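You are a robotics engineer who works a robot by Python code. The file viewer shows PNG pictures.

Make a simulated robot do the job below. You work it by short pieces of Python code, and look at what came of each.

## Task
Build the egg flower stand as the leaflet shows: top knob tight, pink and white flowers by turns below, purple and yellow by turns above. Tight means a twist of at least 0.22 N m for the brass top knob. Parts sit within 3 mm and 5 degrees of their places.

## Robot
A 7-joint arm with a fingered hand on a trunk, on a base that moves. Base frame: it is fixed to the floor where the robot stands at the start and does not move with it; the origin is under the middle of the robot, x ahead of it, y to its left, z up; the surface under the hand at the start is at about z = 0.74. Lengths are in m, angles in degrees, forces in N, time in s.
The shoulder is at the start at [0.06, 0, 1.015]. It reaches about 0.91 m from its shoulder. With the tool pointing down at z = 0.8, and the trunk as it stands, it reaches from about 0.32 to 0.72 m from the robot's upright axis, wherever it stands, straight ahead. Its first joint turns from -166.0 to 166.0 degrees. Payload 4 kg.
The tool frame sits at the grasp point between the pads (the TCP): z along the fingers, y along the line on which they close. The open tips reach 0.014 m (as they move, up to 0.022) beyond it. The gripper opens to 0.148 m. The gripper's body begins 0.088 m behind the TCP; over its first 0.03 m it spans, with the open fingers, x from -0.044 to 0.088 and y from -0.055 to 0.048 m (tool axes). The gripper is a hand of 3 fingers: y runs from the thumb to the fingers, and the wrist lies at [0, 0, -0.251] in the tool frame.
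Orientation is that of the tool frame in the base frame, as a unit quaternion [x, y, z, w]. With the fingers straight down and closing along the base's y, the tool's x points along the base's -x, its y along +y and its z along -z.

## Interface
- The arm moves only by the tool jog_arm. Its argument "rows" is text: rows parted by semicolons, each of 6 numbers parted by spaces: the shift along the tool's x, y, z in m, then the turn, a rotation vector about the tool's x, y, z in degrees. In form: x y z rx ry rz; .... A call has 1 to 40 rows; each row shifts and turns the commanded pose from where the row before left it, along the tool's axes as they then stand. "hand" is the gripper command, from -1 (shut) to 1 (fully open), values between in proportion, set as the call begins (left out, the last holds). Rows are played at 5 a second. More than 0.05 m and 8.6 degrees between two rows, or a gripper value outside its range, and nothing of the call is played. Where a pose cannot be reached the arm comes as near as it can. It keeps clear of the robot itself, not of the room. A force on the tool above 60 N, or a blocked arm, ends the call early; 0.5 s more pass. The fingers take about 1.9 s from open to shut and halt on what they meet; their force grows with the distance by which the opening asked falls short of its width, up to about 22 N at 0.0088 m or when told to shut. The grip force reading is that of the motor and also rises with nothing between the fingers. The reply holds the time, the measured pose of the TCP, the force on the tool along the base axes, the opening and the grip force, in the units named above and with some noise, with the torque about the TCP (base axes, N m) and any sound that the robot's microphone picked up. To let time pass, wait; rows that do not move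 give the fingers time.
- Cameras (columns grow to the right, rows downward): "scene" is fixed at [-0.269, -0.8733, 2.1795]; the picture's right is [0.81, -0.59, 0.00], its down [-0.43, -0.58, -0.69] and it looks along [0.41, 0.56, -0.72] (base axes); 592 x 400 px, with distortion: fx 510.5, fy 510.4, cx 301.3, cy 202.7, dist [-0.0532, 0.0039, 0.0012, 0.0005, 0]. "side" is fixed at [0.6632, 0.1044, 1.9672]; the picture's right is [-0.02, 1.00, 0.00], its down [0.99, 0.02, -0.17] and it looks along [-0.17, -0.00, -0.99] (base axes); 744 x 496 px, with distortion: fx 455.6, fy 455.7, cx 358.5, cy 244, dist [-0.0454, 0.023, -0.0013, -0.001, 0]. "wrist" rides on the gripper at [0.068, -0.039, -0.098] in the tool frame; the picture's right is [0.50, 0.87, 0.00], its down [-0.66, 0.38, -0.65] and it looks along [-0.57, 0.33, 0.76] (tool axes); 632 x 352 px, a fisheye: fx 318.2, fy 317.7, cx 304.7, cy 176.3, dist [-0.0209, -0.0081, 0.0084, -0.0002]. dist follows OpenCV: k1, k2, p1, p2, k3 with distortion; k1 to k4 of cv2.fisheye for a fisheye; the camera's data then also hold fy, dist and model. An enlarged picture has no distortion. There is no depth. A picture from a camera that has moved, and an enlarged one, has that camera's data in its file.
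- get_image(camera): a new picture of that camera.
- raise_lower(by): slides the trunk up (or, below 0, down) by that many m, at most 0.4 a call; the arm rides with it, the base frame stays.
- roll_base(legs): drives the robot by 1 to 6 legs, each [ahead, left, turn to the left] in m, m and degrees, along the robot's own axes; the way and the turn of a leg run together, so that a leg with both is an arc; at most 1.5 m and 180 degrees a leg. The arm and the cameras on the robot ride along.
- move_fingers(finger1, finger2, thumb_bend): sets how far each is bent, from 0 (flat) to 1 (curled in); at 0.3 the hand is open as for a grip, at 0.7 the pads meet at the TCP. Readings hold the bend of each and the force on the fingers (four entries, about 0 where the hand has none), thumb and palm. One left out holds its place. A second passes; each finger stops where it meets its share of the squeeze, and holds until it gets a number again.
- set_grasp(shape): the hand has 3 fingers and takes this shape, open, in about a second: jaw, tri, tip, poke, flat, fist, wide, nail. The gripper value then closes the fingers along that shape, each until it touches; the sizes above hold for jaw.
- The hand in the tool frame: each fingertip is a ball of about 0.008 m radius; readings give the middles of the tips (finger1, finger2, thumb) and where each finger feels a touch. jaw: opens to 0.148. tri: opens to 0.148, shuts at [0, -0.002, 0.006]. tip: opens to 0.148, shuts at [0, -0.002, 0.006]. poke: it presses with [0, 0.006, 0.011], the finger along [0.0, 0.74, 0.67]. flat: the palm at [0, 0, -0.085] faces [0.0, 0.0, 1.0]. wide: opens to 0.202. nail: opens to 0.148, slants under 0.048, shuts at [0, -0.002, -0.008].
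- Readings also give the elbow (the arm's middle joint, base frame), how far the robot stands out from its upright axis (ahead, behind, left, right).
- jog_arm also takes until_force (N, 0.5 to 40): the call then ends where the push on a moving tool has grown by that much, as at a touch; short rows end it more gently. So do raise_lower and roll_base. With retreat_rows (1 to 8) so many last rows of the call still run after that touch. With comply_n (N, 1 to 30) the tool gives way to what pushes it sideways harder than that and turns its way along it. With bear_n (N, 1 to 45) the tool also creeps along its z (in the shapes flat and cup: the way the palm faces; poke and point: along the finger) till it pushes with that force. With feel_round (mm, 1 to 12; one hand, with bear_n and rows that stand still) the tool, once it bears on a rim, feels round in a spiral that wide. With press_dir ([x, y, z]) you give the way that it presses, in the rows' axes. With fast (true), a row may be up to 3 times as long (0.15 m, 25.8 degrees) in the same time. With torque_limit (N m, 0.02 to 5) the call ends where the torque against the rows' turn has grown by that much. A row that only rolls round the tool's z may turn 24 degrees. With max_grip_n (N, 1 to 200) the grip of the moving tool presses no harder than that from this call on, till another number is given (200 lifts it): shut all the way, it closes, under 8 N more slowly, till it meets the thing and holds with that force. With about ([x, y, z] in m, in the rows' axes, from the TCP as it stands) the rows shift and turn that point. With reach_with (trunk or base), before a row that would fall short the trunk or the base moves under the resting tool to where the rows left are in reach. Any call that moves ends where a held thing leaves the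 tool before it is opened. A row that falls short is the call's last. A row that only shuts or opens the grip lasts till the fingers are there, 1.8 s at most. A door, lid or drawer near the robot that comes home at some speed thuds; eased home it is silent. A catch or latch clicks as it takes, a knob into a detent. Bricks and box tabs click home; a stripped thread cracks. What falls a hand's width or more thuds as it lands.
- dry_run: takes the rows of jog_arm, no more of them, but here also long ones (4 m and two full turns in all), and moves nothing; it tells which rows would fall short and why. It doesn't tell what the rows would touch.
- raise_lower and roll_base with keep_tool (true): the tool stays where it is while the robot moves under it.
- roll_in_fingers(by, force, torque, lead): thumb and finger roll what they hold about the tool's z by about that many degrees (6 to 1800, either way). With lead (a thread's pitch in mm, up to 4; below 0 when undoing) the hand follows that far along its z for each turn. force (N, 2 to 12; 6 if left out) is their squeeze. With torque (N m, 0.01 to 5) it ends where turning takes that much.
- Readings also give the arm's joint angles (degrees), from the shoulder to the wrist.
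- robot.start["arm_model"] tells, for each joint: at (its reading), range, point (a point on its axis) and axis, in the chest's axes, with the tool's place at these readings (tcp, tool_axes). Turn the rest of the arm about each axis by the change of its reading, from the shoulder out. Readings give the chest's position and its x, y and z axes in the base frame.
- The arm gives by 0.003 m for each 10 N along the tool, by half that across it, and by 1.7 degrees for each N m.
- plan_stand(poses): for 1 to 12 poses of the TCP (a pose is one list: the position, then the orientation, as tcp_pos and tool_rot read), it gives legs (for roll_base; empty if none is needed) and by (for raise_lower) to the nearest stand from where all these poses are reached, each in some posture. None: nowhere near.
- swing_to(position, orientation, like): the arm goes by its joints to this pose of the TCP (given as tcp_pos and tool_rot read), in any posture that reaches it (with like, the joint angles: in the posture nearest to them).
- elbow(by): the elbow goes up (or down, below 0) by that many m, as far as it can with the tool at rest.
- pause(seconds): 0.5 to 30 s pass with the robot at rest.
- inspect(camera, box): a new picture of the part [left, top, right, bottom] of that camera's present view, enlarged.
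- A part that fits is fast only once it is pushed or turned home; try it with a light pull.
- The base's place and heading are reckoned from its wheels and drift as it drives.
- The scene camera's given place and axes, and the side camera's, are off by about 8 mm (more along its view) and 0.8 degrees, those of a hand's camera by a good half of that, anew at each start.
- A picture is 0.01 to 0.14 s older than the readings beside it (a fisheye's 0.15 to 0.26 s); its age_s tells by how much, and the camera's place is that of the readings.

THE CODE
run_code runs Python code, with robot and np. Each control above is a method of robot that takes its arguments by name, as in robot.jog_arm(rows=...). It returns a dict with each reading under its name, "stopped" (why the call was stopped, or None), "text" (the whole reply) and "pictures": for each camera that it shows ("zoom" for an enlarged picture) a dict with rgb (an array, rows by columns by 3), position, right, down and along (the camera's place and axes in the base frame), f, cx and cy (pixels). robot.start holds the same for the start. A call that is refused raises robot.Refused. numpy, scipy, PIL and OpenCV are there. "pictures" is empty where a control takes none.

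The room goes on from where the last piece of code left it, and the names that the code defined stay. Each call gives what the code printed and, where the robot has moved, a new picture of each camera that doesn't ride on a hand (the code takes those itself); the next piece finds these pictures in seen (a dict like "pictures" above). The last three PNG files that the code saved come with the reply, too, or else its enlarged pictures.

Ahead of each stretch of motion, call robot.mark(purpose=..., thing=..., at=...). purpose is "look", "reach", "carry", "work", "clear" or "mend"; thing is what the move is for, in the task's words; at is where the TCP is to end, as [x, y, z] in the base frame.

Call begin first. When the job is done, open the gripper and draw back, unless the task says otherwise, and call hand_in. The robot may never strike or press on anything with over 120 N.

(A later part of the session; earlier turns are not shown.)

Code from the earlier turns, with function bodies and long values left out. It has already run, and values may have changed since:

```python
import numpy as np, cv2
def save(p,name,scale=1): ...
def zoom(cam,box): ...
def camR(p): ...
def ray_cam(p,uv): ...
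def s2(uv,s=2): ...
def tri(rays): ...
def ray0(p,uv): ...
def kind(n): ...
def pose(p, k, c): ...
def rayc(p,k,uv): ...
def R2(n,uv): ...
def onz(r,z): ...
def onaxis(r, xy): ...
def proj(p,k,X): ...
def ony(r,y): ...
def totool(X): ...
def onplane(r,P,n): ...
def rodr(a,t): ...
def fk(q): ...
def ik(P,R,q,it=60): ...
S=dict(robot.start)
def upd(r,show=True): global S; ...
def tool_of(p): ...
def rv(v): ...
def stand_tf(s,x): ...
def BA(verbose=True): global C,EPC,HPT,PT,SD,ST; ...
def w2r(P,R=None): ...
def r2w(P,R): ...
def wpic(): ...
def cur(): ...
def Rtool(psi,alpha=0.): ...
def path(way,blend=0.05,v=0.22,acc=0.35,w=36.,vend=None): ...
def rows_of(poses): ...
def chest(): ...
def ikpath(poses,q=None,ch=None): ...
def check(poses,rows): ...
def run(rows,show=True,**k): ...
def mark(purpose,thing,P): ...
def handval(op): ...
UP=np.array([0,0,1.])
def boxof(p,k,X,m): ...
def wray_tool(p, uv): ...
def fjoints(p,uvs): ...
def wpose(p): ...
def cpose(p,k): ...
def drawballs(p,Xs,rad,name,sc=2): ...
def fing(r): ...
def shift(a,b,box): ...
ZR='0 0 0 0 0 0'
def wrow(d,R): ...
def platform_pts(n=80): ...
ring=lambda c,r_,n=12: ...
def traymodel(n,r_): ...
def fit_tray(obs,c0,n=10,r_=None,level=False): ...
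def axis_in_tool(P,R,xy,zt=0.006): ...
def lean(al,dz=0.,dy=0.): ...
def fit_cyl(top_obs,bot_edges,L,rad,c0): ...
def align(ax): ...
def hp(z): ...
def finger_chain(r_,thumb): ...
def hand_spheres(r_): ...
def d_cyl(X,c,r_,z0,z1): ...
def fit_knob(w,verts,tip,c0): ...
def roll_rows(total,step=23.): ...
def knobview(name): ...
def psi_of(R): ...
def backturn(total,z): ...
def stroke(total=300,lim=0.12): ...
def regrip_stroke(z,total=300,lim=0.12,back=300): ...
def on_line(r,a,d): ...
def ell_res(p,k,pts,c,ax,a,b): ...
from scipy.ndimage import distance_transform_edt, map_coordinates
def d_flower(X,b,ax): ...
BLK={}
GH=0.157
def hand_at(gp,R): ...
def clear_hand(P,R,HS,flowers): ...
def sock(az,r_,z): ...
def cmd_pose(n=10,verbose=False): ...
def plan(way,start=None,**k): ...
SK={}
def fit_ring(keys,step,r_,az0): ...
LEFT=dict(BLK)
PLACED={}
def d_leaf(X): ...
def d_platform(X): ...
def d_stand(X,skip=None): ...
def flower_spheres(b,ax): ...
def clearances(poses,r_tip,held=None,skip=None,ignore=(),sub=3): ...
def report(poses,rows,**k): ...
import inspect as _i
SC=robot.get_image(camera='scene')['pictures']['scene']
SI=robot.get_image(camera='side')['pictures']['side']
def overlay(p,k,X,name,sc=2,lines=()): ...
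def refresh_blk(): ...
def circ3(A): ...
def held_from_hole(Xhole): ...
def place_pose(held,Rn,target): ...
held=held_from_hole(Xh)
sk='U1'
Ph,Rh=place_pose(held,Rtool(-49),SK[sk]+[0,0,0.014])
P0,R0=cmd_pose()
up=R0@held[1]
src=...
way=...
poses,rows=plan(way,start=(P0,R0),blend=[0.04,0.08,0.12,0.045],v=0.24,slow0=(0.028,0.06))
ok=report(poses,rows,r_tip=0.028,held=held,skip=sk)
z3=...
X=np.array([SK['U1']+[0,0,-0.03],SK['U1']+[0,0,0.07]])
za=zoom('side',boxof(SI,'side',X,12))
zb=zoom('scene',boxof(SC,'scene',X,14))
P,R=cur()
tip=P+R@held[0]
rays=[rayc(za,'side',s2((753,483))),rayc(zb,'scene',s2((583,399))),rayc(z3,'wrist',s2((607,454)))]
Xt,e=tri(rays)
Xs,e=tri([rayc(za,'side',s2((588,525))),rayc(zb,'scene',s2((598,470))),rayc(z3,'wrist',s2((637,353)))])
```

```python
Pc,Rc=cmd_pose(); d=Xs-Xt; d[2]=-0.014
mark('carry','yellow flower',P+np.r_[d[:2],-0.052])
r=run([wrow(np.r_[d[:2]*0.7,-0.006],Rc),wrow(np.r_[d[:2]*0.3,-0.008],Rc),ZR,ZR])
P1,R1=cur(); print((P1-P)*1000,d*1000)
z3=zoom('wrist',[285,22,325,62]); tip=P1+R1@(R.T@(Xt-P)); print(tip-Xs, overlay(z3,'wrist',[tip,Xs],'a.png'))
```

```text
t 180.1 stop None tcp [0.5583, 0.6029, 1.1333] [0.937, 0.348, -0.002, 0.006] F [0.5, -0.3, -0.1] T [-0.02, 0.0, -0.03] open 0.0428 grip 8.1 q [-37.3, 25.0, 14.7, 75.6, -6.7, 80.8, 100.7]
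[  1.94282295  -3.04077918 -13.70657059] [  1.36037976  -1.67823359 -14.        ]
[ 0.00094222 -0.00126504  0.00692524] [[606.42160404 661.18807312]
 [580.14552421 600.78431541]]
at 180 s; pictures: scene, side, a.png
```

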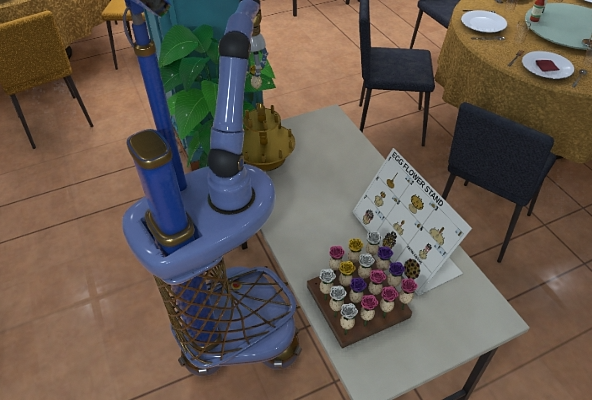

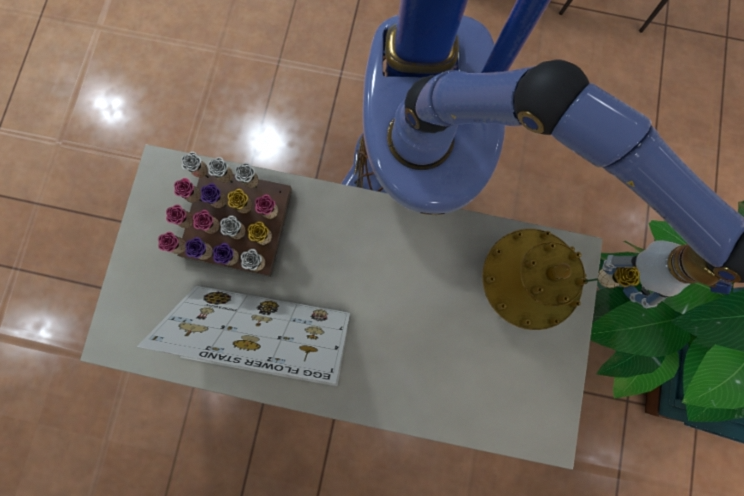

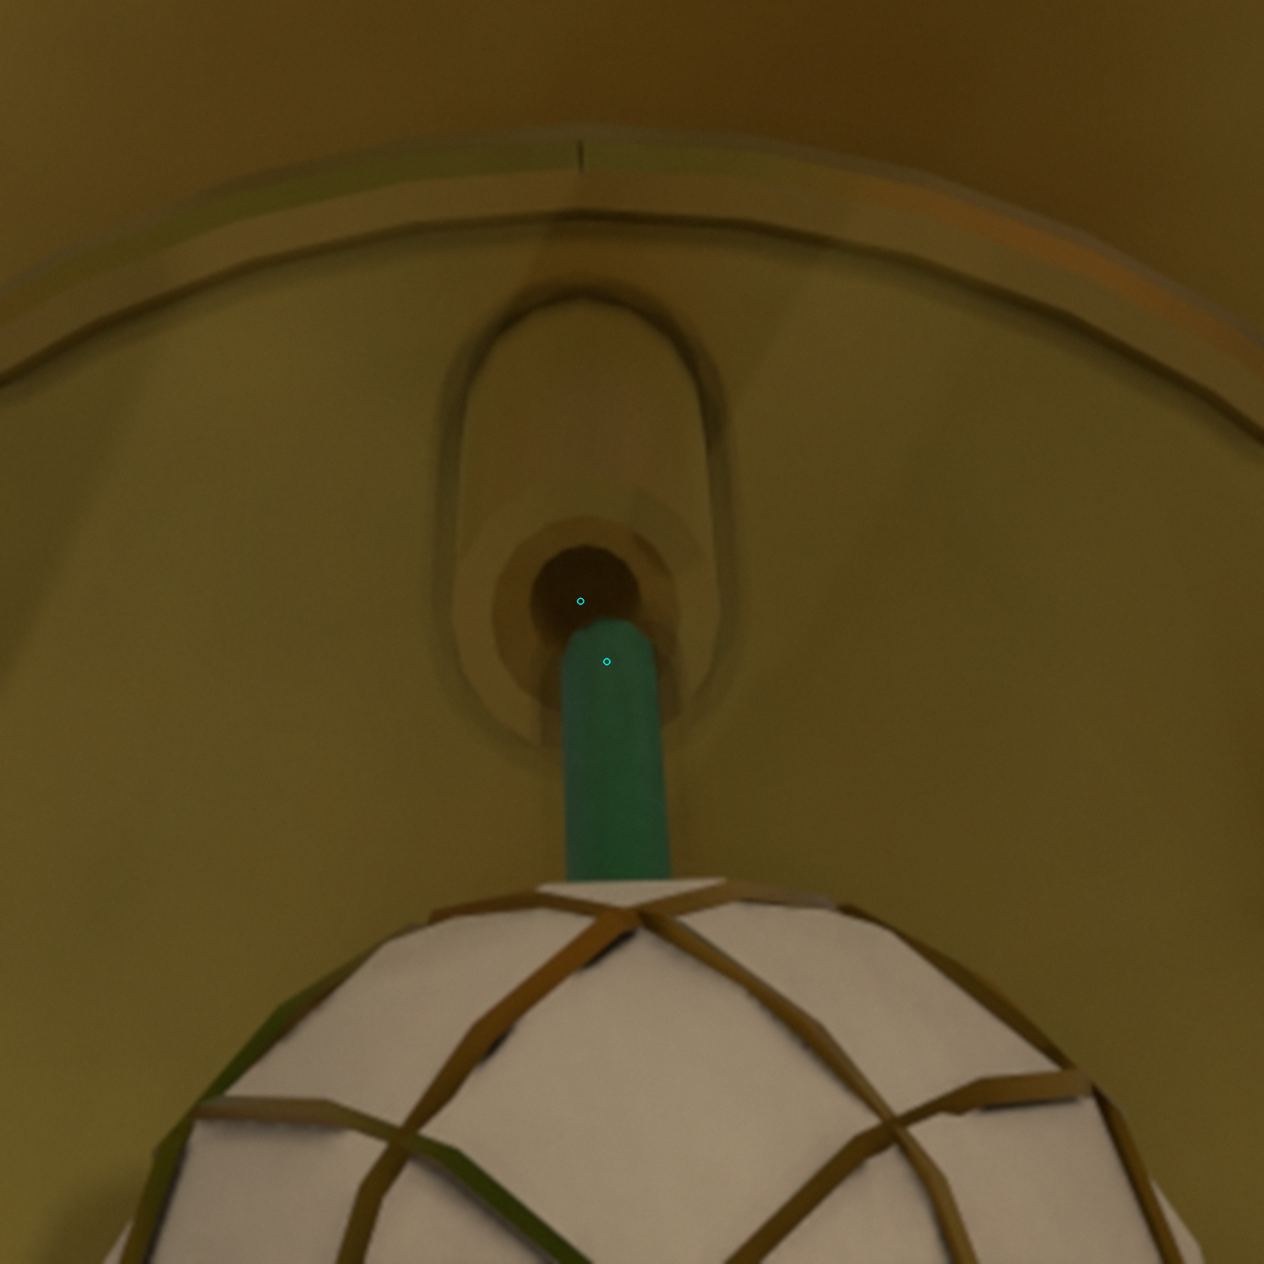

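```python
Pc,Rc=cmd_pose()
rows=[wrow([-0.0005,0.0006,-0.004],Rc)]+[wrow([0,0,-0.005],Rc)]*6+[wrow([0,0,-0.002],Rc)]*5
r=run(rows,until_force=3); fing(r); print([l for l in r['text'].split('\n') if 'sound' in l or 'mean' in l])
P2,R2_=cur(); print((P2-P1)*1000, 'tip centre', P2+R2_@(R.T@(Xt-P))-Xs)
z3=zoom('wrist',[270,20,340,90]); save(z3,'a.png',1)
X=np.array([SK['U1']+[0,0,-0.03],SK['U1']+[0,0,0.15]]); zb=zoom('scene',boxof(SC,'scene',X,14)); save(zb,'b.png',2)
```

```text
t 182.9 stop stopped in row 12: the force on the tool changed by as much as was asked; the commanded pose now lies on the row's line, as far along as the tool got tcp [0.559, 0.6023, 1.0952] [0.937, 0.348, -0.002, 0.006] F [-0.2, 0.1, 1.5] T [0.01, 0.02, 0.02] open 0.0428 grip 8.0 q [-37.3, 25.8, 14.4, 81.1, -6.9, 74.5, 101.1]
bend [0.6, 0.59, 0.58] forces [5.1, 6.1, 0.1, 0.0, 5.8, 0.1] tips [[0.0237, 0.0127, 0.0053], [-0.0237, 0.0127, 0.0053], [-0.0001, -0.0293, 0.005]] {'touch': [[0.0186, 0.0096, 0.0045], [-0.0205, 0.0098, 0.0041], [-0.0017, -0.0233, 0.0042]]}
[]
[ -0.95973918  -0.65810327 -39.79564589] tip centre [-0.00023853 -0.00165089 -0.03286896]
at 183 s; pictures: scene, side, a.png, b.png
```

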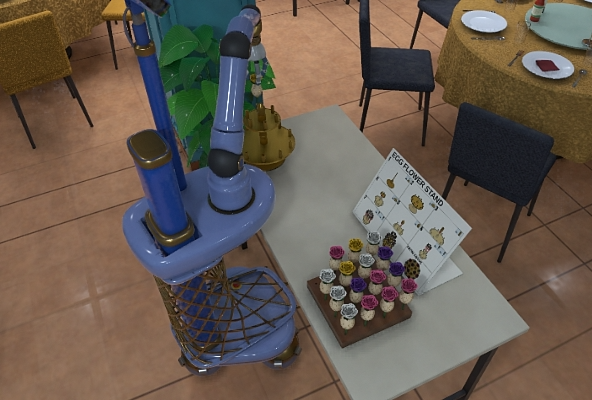

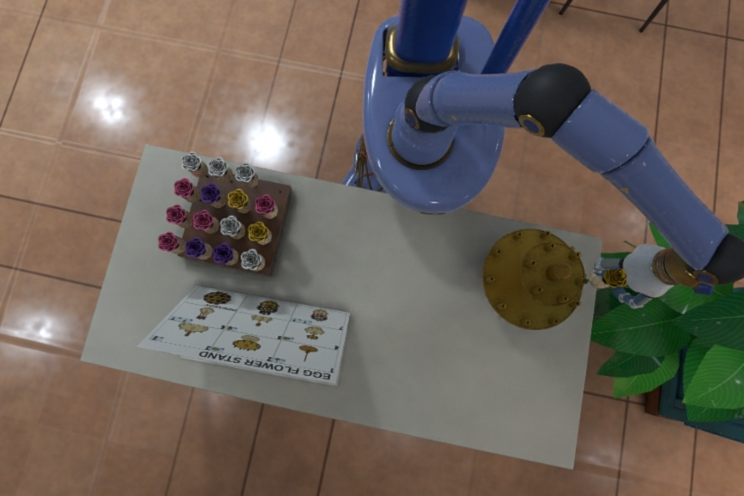

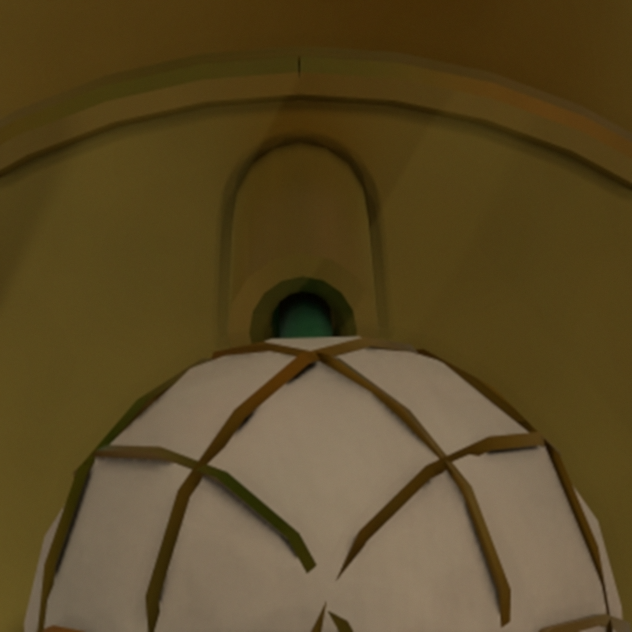

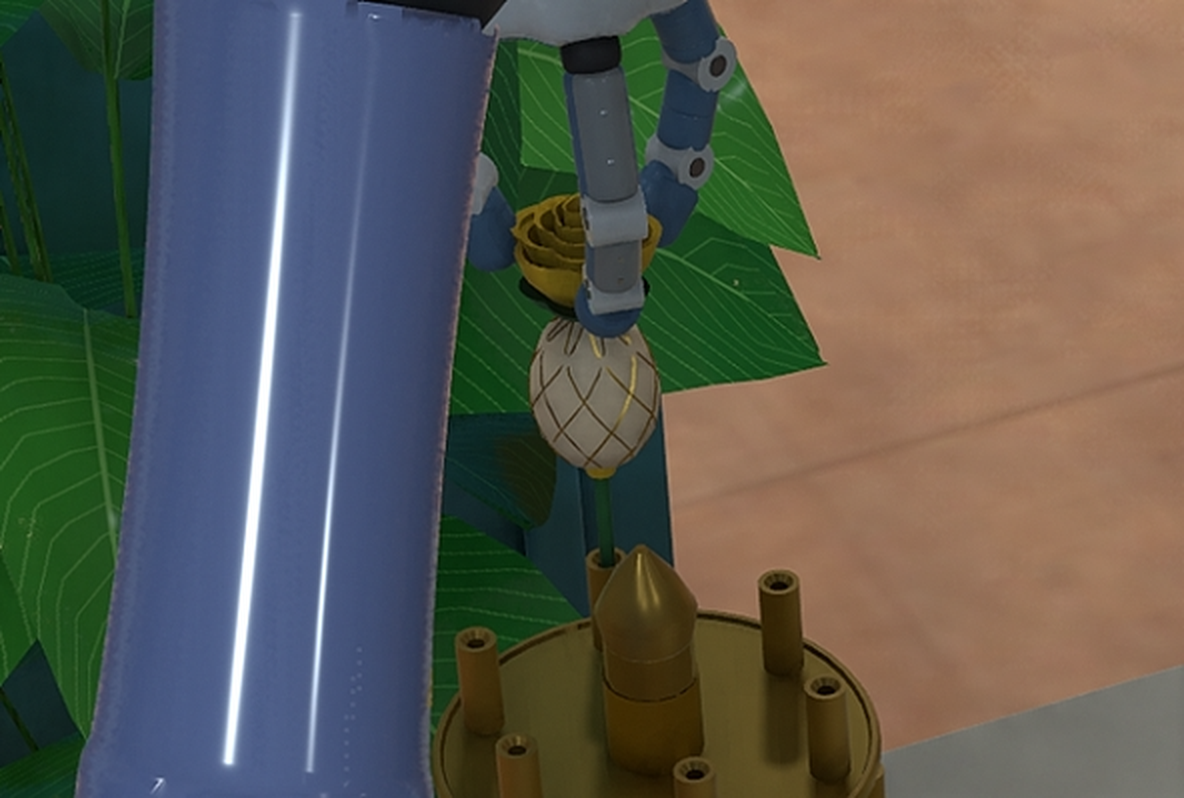

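```python
TZ=0.7514; SEAT=0.0329; VE=0.0059   # tip centre height in the block; its depth when seated; model's stem end below the tip centre
def note_placed(sk): PLACED[sk]=(SK[sk]+[0,0,-SEAT-VE],UP.copy())
def grasp_pose(k,R,f=0.6):
    b,a=BLK[k]; g=b+a*GH; g[:2]=g[:2]*f+(b+a*0.015)[:2]*(1-f); return hand_at(g,R)
def rtip(op): return 0.0283+(op-0.0435)*0.545
def plan_reach(k,Rg,via,op=0.061,out=None,back=None,blend=None,v=0.26):
    P0,R0=cmd_pose(); Pg=grasp_pose(k,Rg)
    out=np.array([0,0,0.06]) if out is None else np.array(out); back=np.array([0,0,0.075]) if back is None else np.array(back)
    way=[(P0+out,R0)]+via+[(Pg+back,Rg),(Pg,Rg)]
    poses,rows=plan(way,start=(P0,R0),blend=blend or [0.035]+[0.12]*len(via)+[0.04],v=v,slow1=(0.02,0.07))
    ok=report(poses,rows,r_tip=rtip(op)); q,e=ikpath(poses); print('j7',q[[0,len(q)//2,-1],6].round(0),'ik',round(e,4))
    return poses,rows,ok,Pg
note_placed('U1'); DONE={'U1':'yellow'}
k=(3,1); Rg=Rtool(-72)
poses,rows,ok,Pg=plan_reach(k,Rg,[(np.array([0.55,0.40,1.16]),Rtool(-54))],back=[0,0,0.085])
print(np.round([p[0] for p in poses],3))
```

```text
{'U1': (3.1, 1, 'hand'), (3, 1): (3.9, 25, 'hand'), (3, 2): (5.1, 25, 'hand'), (3, 0): (6.3, 25, 'hand'), (2, 2): (15.6, 25, 'hand'), (2, 0): (23.6, 25, 'hand'), (2, 1): (24.3, 25, 'hand')}
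25 rows; every row is in reach
j7 [97. 41. 10.] ik 0.0002
[[ 0.557  0.606  1.097]
 [ 0.557  0.606  1.105]
 [ 0.557  0.606  1.128]
 [ 0.557  0.595  1.15 ]
 [ 0.556  0.569  1.157]
 [ 0.554  0.528  1.158]
 [ 0.553  0.477  1.158]
 [ 0.55   0.426  1.155]
 [ 0.547  0.375  1.149]
 [ 0.544  0.325  1.139]
 [ 0.54   0.276  1.126]
 [ 0.537  0.227  1.113]
 [ 0.533  0.177  1.1  ]
 [ 0.529  0.128  1.087]
 [ 0.525  0.079  1.073]
 [ 0.521  0.03   1.06 ]
 [ 0.518 -0.019  1.047]
 [ 0.514 -0.069  1.033]
 [ 0.51  -0.118  1.02 ]
 [ 0.507 -0.162  1.008]
 [ 0.504 -0.196  0.996]
 [ 0.503 -0.213  0.972]
 [ 0.502 -0.216  0.945]
 [ 0.502 -0.216  0.927]
 [ 0.502 -0.216  0.914]
 [ 0.502 -0.216  0.908]]
at 183 s; pictures: scene, side
```

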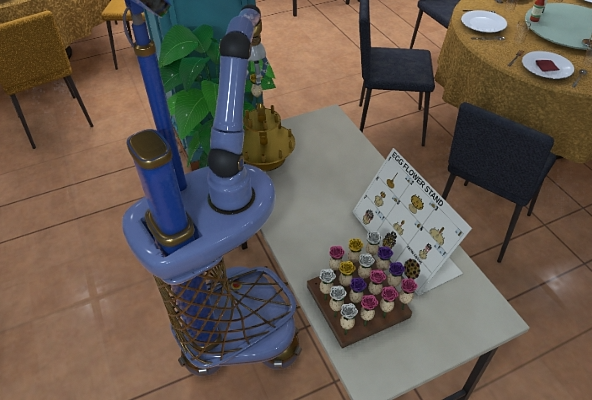

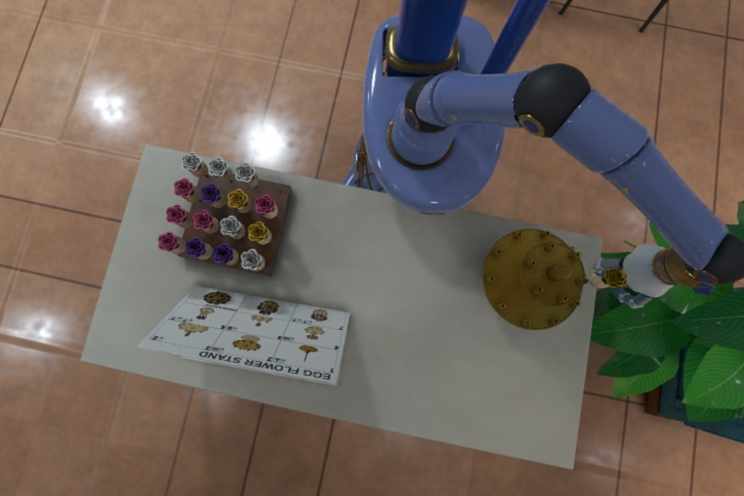

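```python
def release(name,op=0.061):
    mark('clear',name,cur()[0]); r=run([ZR],show=False,hand=handval(op)); print('released: open',r['opening'],r['finger forces'],r['stopped'],snd(r)); return r
def snd(r): return [l for l in r['text'].split('\n') if 'sound' in l or 'mean' in l or 'hear' in l]
r=release('yellow flower')
if r['opening']>0.056:
    mark('reach','purple flower',Pg); r=run(rows+[ZR]); fing(r); print(snd(r))
    P,R=cur(); print('err mm',((P-Pg)*1000).round(1))
    W=wpic(); save(W,'w.png',2)
    X=np.array([SK['U1']+[0,0,-0.1],SK['U1']+[0,0,0.15]]); save(zoom('scene',boxof(SC,'scene',X,14)),'b.png',2)
```

```text
released: open 0.0614 [0.0, 0.0, 0.1, 0.1, 0.1, 0.0] None ['mean force: [-0.31, -0.1, 0.78]']
Traceback (most recent call last):
  File "code97", line 7, in <module>
    mark('reach','purple flower',Pg); r=run(rows+[ZR]); fing(r); print(snd(r))
                                        ~~~^^^^^^^^^^^
  File "code17", line 63, in run
    return upd(robot.jog_arm(rows=';'.join(rows),**k),show)
               ~~~~~~~~~~~~~^^^^^^^^^^^^^^^^^^^^^^^^^
Refused: row 6 steps farther than a row can; nothing moved
at 184 s; pictures: scene, side
```

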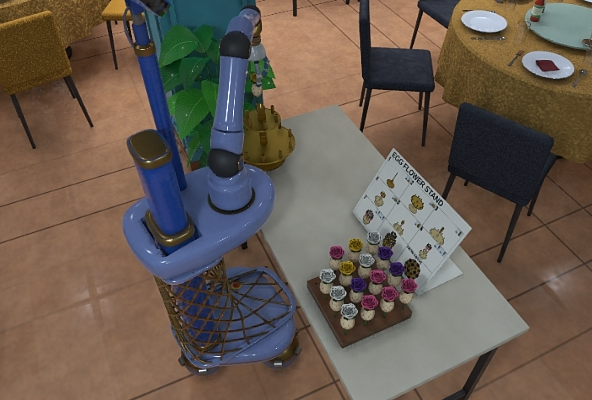

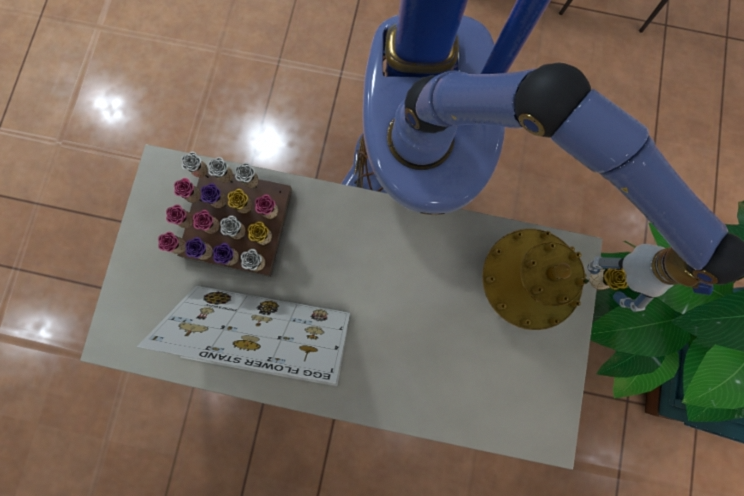

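```python
plan_reach.__defaults__=(0.061,None,None,None,0.243)
W0=wpic(); save(W0,'a.png',2)
poses,rows,ok,Pg=plan_reach(k,Rg,[(np.array([0.55,0.40,1.16]),Rtool(-54))],back=[0,0,0.085])
if ok:
    mark('reach','purple flower',Pg); r=run(rows+[ZR]); fing(r); print(snd(r))
    P,R=cur(); print('err mm',((P-Pg)*1000).round(1))
    W=wpic(); save(W,'w.png',2)
    X=np.array([SK['U1']+[0,0,-0.1],SK['U1']+[0,0,0.15]]); save(zoom('scene',boxof(SC,'scene',X,14)),'b.png',2)
```

```text
{'U1': (3.2, 1, 'hand'), (3, 1): (3.9, 26, 'hand'), (3, 2): (5.1, 26, 'hand'), (3, 0): (6.3, 26, 'hand'), (2, 2): (15.6, 26, 'hand'), (2, 0): (23.6, 26, 'hand'), (2, 1): (24.3, 26, 'hand')}
26 rows; every row is in reach
j7 [97. 45. 10.] ik 0.0002
t 190.1 stop None tcp [0.5011, -0.2193, 0.9078] [0.988, 0.154, 0.0, -0.002] F [0.3, -0.6, 0.1] T [-0.01, -0.03, 0.01] open 0.0617 grip 0.1 q [42.2, 47.3, -25.0, 83.0, 22.4, 54.8, -1.3]
bend [0.54, 0.54, 0.53] forces [0.0, 0.0, 0.1, 0.0, 0.1, 0.1] tips [[0.0332, 0.0186, 0.0067], [-0.0342, 0.0198, 0.0059], [-0.0001, -0.0383, 0.006]] {}
[]
err mm [0.9 0.9 1. ]
at 190 s; pictures: scene, side, a.png, w.png, b.png
```

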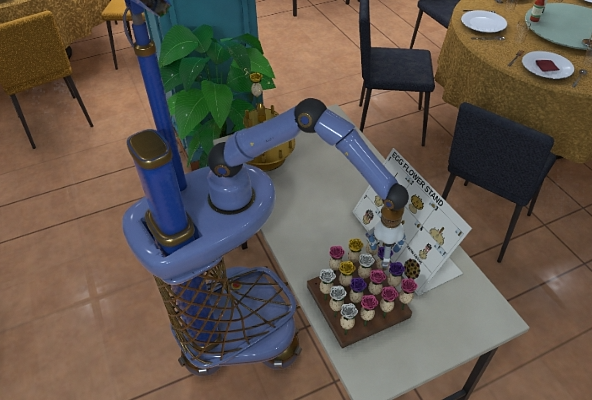

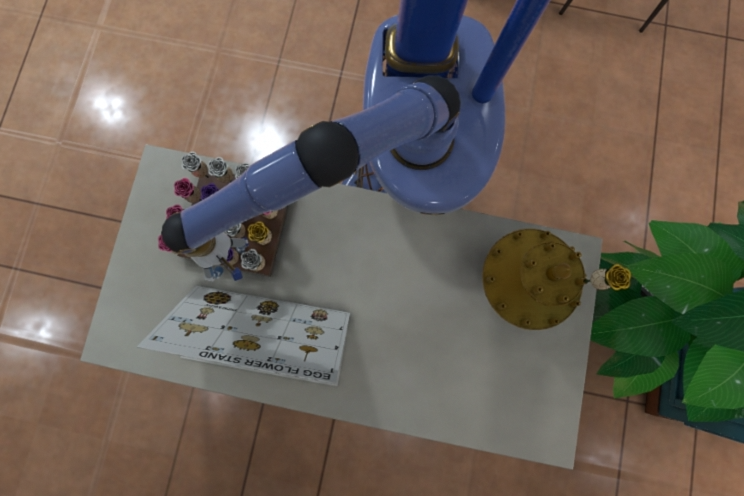

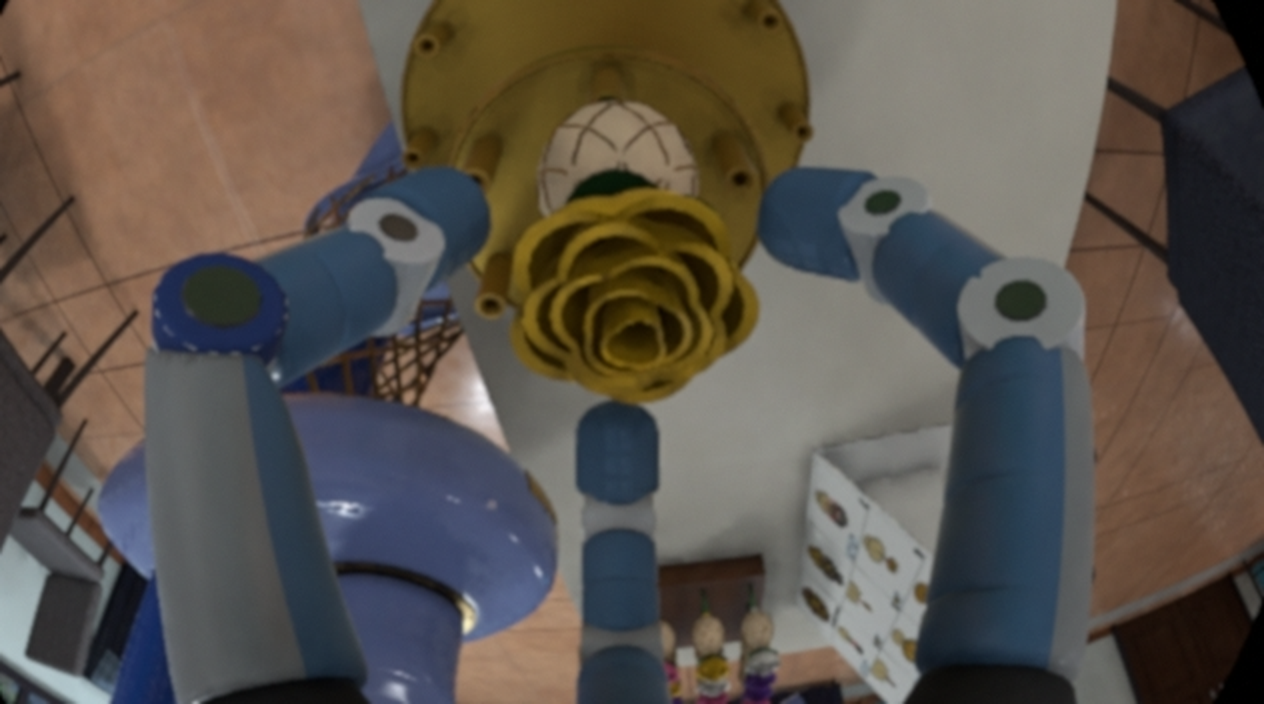

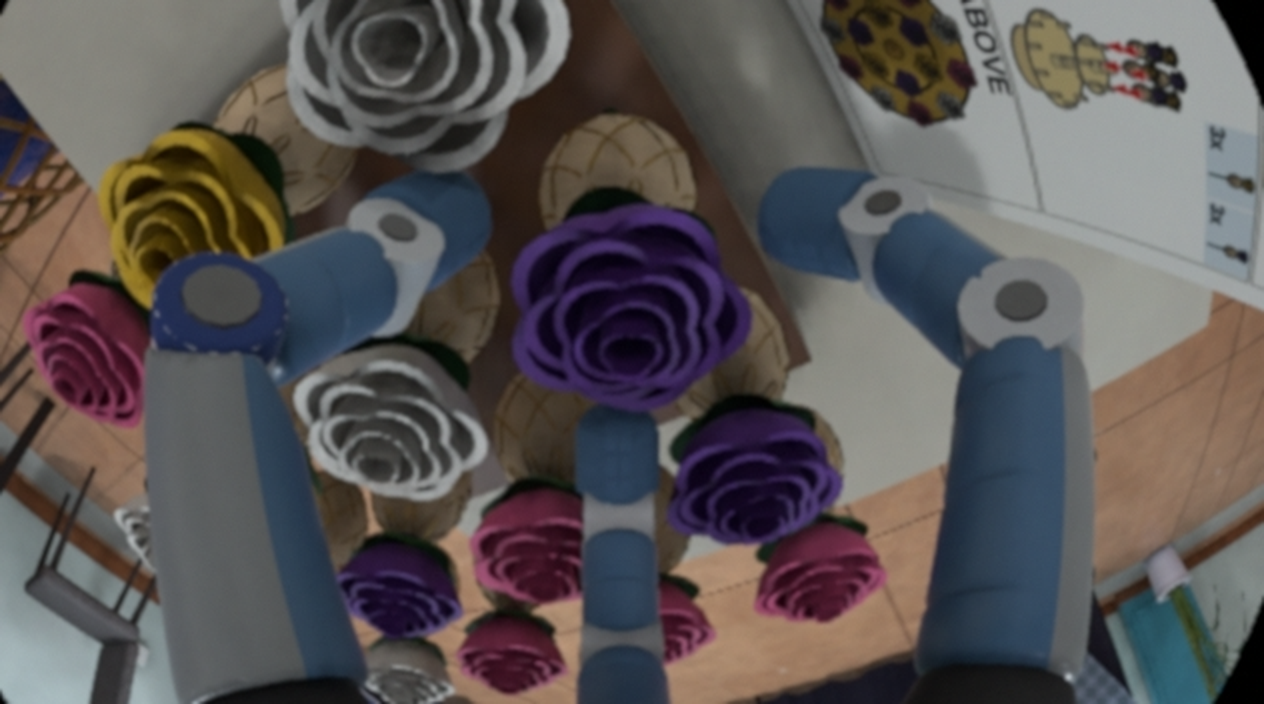

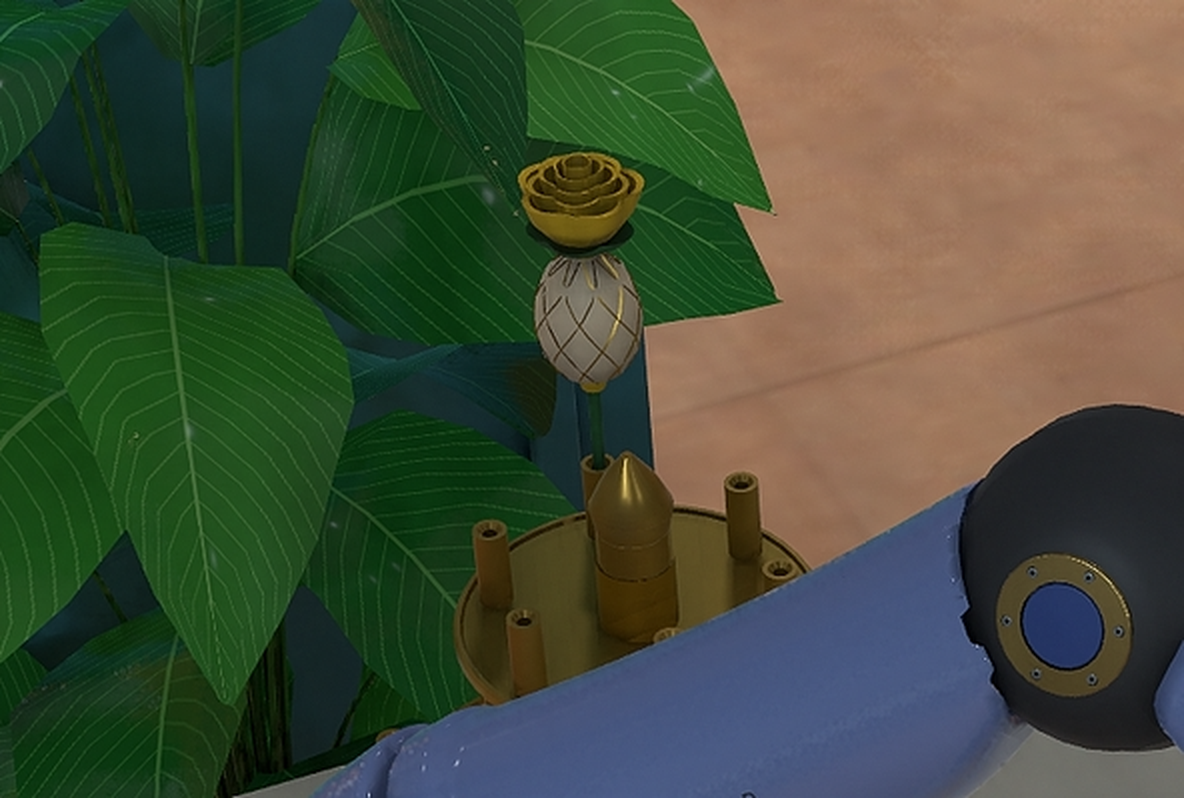

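```python
def grip(k,n=4):
    global held,TIPZ
    r=run([ZR]*n,show=False,hand=-1,max_grip_n=8); print('t',r['time'],'open',r['opening'],'grip',r['finger_force'],r['finger forces'],'touch',r.get('touch'),snd(r))
    P,R=cur(); b,a=BLK[k]; c,rr=circ3(r['fingertips']); g=np.r_[c,0.005]; h=R.T@(b+a*0.018-P); ax=(g-h)/np.linalg.norm(g-h)
    held=(h-ax*0.018,ax); LEFT.pop(k,None); print('held',held[0].round(4),held[1].round(3),'tips r',round(rr,4),c.round(4))
    return r
def plan_carry(sk,Rn,via,lift=0.20,appr=(0,0,0.05),blend=None,hov=0.008,v=0.243,ignore=()):
    P0,R0=cmd_pose(); up=R0@held[1]; up=(up/up[2]+UP)/2
    Ph,Rh=place_pose(held,Rn,SK[sk]+[0,0,hov+0.0025-VE])
    way=[(P0+up*lift,R0)]+via+[(Ph+np.array(appr),Rh),(Ph,Rh)]
    poses,rows=plan(way,start=(P0,R0),blend=blend or [0.04]+[0.12]*len(via)+[0.035],v=v,slow0=(0.026,0.06),slow1=(0.012,0.05))
    ok=report(poses,rows,r_tip=0.0283,held=held,skip=sk,ignore=ignore); q,e=ikpath(poses); print('j7',q[[0,len(q)//2,-1],6].round(0),'ik',round(e,4))
    return poses,rows,ok,Ph
r=grip(k)
sk='U2'; print(SK[sk])
poses,rows,ok,Ph=plan_carry(sk,Rtool(5),[(np.array([0.49,0.40,1.21]),Rtool(-10))],lift=0.215)
print(np.round([p[0] for p in poses],3))
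```

```text
t 192.1 open 0.0425 grip 8.3 [5.7, 6.7, 0.1, 0.1, 6.2, 0.1] touch [[0.0193, 0.0111, 0.004], [-0.0197, 0.0097, 0.0039], [-0.0015, -0.0232, 0.003]] ['mean force: [-0.07, -0.03, 0.17]']
held [-0.0035  0.0012  0.1636] [ 0.021 -0.008 -1.   ] tips r 0.0281 [-0.0001 -0.0001]
[0.49795082 0.59618146 0.97187513]
{(3, 2): (10.0, 1, 'hand'), (3, 0): (11.2, 1, 'hand'), 'U1': (13.6, 28, 'held'), (2, 1): (17.1, 1, 'held'), (2, 2): (22.8, 1, 'hand'), 'stand': (24.6, 25, 'held')}
29 rows; every row is in reach
j7 [ 5. 12. 47.] ik 0.0002
[[ 0.502 -0.216  0.908]
 [ 0.502 -0.216  0.916]
 [ 0.502 -0.215  0.928]
 [ 0.502 -0.215  0.945]
 [ 0.503 -0.215  0.975]
 [ 0.503 -0.215  1.018]
 [ 0.504 -0.214  1.063]
 [ 0.504 -0.212  1.099]
 [ 0.504 -0.197  1.121]
 [ 0.503 -0.164  1.13 ]
 [ 0.502 -0.118  1.137]
 [ 0.501 -0.07   1.143]
 [ 0.5   -0.023  1.15 ]
 [ 0.499  0.024  1.157]
 [ 0.498  0.072  1.164]
 [ 0.497  0.119  1.17 ]
 [ 0.495  0.167  1.177]
 [ 0.494  0.214  1.184]
 [ 0.493  0.262  1.19 ]
 [ 0.492  0.309  1.197]
 [ 0.492  0.357  1.201]
 [ 0.492  0.405  1.204]
 [ 0.493  0.453  1.203]
 [ 0.494  0.5    1.2  ]
 [ 0.496  0.542  1.196]
 [ 0.497  0.575  1.191]
 [ 0.498  0.593  1.174]
 [ 0.498  0.596  1.156]
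 [ 0.498  0.596  1.146]
 [ 0.498  0.596  1.14 ]]
at 192 s; pictures: scene, side
```

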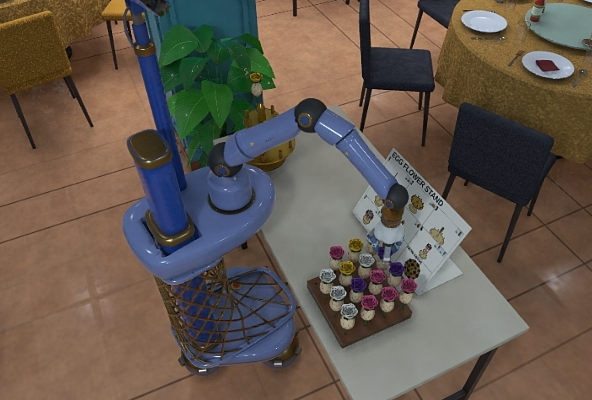

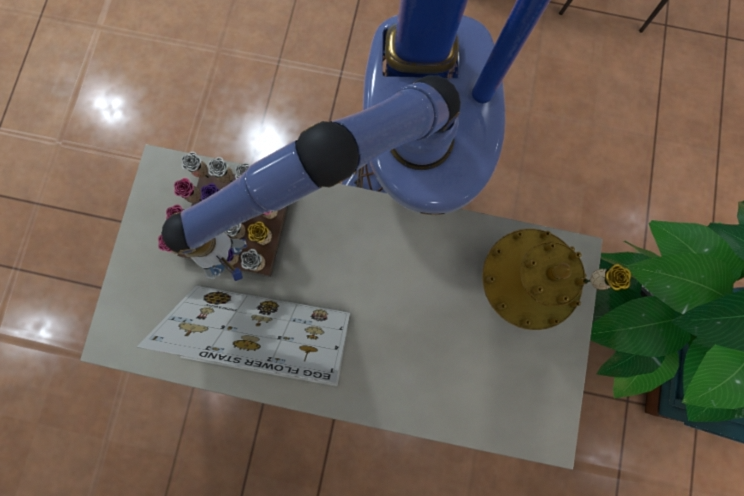

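```python
from scipy import ndimage as ndi
def measure(sk,name='a.png'):
    """find the stem tip in the wrist camera; returns the offset of the tip centre from the socket's top"""
    global held,TIPT
    W=wpic(); P,R=r2w(*tool_of(W)); e,a=held; tc=e+a*VE; X=P+R@tc
    uv=proj(W,'wrist',np.array([X,SK[sk]])).mean(0); z=zoom('wrist',[uv[0]-25,max(0,uv[1]-25),uv[0]+25,max(0,uv[1]-25)+50])
    im=z['rgb'].astype(float); m=(im[...,1]>im[...,0]*1.25+3)&(im[...,1]>im[...,2]*1.05); m=ndi.binary_opening(m,iterations=2)
    u=proj(z,'wrist',np.array([X,X+R@a*0.012])); d=(u[1]-u[0])/np.linalg.norm(u[1]-u[0]); n=np.array([-d[1],d[0]])
    lab,N=ndi.label(m); best=None
    for i in range(1,N+1):
        yx=np.argwhere(lab==i)[:,::-1]
        if len(yx)<400: continue
        dd=np.linalg.norm(yx-u[1],axis=1).min()
        if best is None or dd<best[0]: best=(dd,yx)
    o,_=cpose(z,'wrist'); rp=0.0025*z['f']/np.linalg.norm(X-o)
    if best is None: print('no stem seen'); overlay(z,'wrist',[X,SK[sk]],name); return X-SK[sk]
    yx=best[1]; s=yx@d; s0=np.sort(s)[3]; sel=(s>s0+rp*0.9)&(s<s0+rp*2); t=yx[sel]@n
    c=d*(s0+rp*0.97)+n*(t.min()+t.max())/2
    o,dr=rayc(z,'wrist',c); aw=R@a; Xt=o+dr*((X-o)@aw)/(dr@aw); TIPT=R.T@(Xt-P)
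    g=np.r_[circ3(S['fingertips'])[0],0.005]; g=e+a*((g-e)@a) if abs(a[2])<0.99 else g
    a2=(g-TIPT)/np.linalg.norm(g-TIPT); held=(TIPT-a2*VE,a2)
    t_=np.linspace(0,6.3,40); rg=np.c_[np.cos(t_),np.sin(t_),0*t_]
    overlay(z,'wrist',[Xt,SK[sk]],name,lines=[SK[sk]+rg*0.005,Xt+rg*0.0025,[Xt,np.r_[Xt[:2],SK[sk][2]]]])
    off=Xt-SK[sk]; print('width px',round(t.max()-t.min(),1),'exp',round(2*rp,1),'tip moved',((TIPT-tc)*1000).round(1),'offset mm',(off*1000).round(1),'lean',np.degrees((R@a2)[:2]).round(1),'meas-cmd',((P-cmd_pose()[0])*1000).round(1))
    return off
if ok:
    mark('carry','purple flower',Ph); r=run(rows+[ZR]*2); print(r['finger forces'],snd(r))
    off=measure(sk); save(wpic(),'w.png',2)
```

```text
t 198.4 stop None tcp [0.4983, 0.5926, 1.141] [0.678, 0.735, 0.003, -0.011] F [-0.2, 0.1, -1.3] T [-0.02, -0.02, 0.02] open 0.0432 grip 8.0 q [-26.3, 17.0, 31.4, 88.1, -7.8, 76.8, 53.4]
[4.9, 6.2, 0.0, 0.1, 6.5, 0.0] ['mean force: [0.05, 0.09, -1.13]']
width px 45.4 exp 43.9 tip moved [-2.3  1.1 -0.1] offset mm [ 1.  -2.5 10.7] lean [-0.5  1. ] meas-cmd [ 0.8 -0.1 -0.8]
at 198 s; pictures: scene, side, a.png, w.png
```

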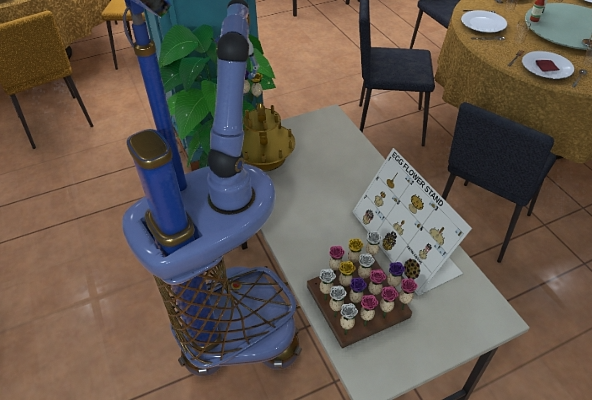

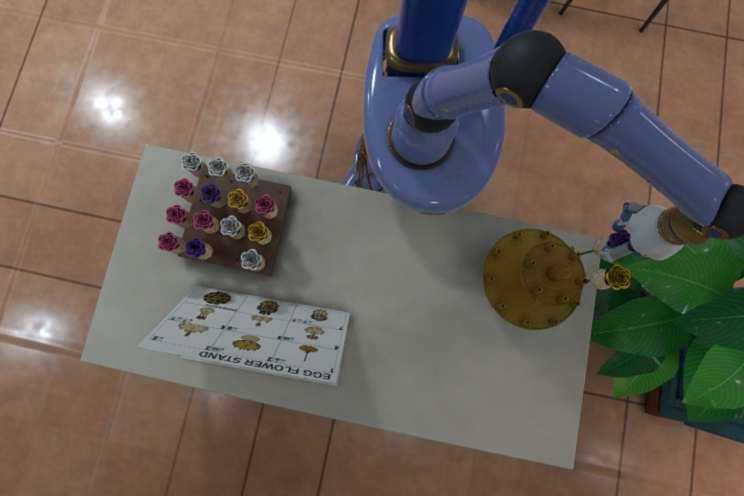

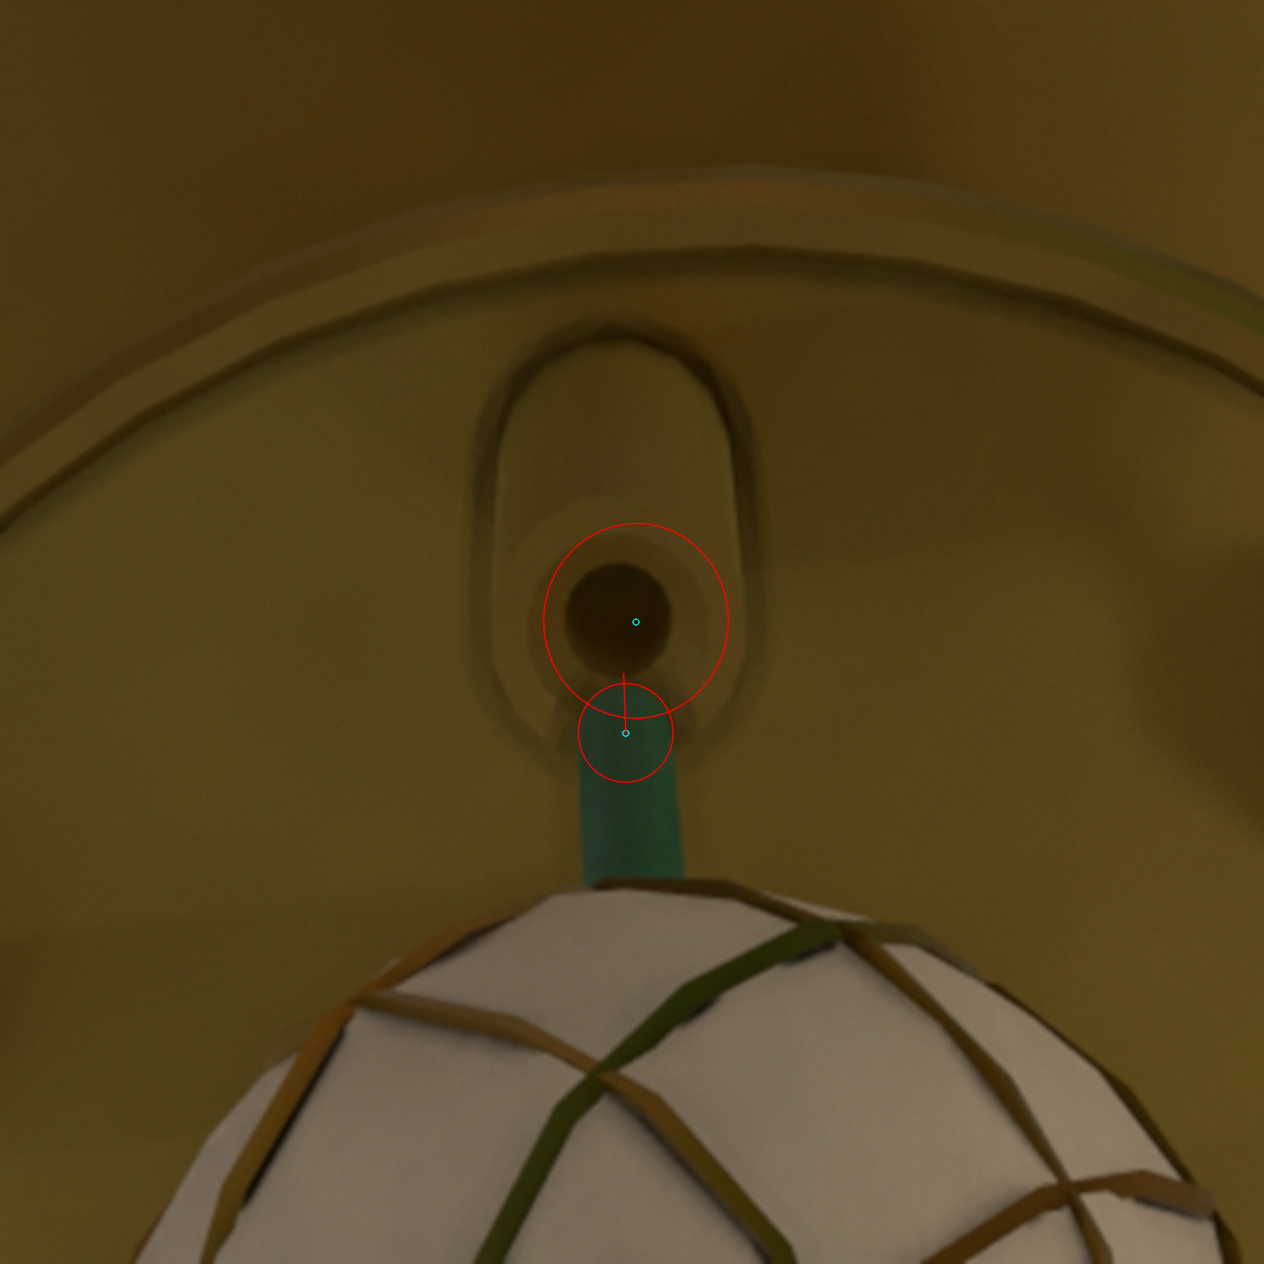

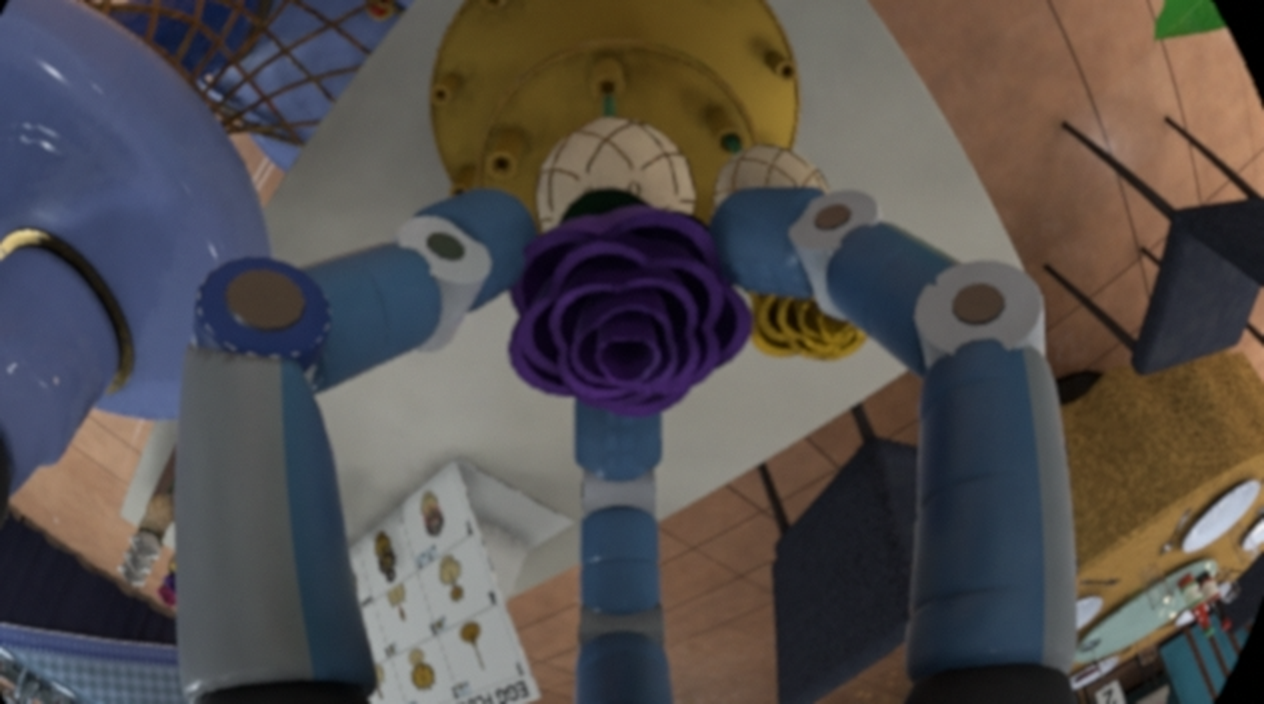

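```python
def find_hole(z,sk,d):
    n=np.array([-d[1],d[0]]); H=SK[sk]+[0,0,-0.002]; t_=np.linspace(0,6.283,60,endpoint=False); rg=np.c_[np.cos(t_),np.sin(t_),0*t_]
    im=ndi.gaussian_filter(z['rgb'].astype(float),1.2); g=im[...,0]; green=ndi.binary_dilation((im[...,1]>im[...,0]*1.1),iterations=5)
    best=None
    for dx in np.arange(-0.004,0.0041,0.0002):
        for dy in np.arange(-0.004,0.0041,0.0002):
            c=H+[dx,dy,0]; u=proj(z,'wrist',np.r_[c+rg*0.0026,c+rg*0.0034]); v=map_coordinates(g,[u[:,1],u[:,0]],order=1,mode='nearest'); gm=map_coordinates(green.astype(float),[u[:,1],u[:,0]],order=0,mode='nearest')>0
            w_=~(gm[:60]|gm[60:]); sc=np.clip(np.log((v[60:]+5)/(v[:60]+5)),-0.3,0.35)[w_].sum()
            if best is None or sc>best[0]: best=(sc,dx,dy)
    return np.array([best[1],best[2],0]),best[0]
src=_i.getsource(measure).replace("    t_=np.linspace(0,6.3,40)","    dh,sc=find_hole(z,sk,d); Xs=SK[sk]+dh; print('hole found',(dh*1000).round(1),'score',round(sc,1))\n    t_=np.linspace(0,6.3,40)")
src=src.replace("overlay(z,'wrist',[Xt,SK[sk]],name,lines=[SK[sk]+rg*0.005,","overlay(z,'wrist',[Xt,Xs],name,sc=1,lines=[Xs+rg*0.005,").replace("off=Xt-SK[sk]; print","off=Xt-Xs; print")
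MEASURE_SRC=src; exec(src)
off=measure(sk)
P,R=cur(); Xt=P+R@TIPT; X=np.array([SK[sk]+[0,0,-0.02],SK[sk]+[0,0,0.04]])
za=zoom('side',boxof(SI,'side',X,12)); print(overlay(za,'side',[Xt,SK[sk]],'b.png',sc=1))
```

```text
hole found [-0.6 -0.8  0. ] score 20.3
width px 45.3 exp 43.8 tip moved [-0. -0. -0.] offset mm [ 1.5 -1.8 10.7] lean [-0.5  1.1] meas-cmd [ 0.8 -0.1 -0.8]
[[353.37954459 256.25754252]
 [334.95687123 260.9230728 ]]
at 198 s; pictures: scene, side, a.png, b.png
```

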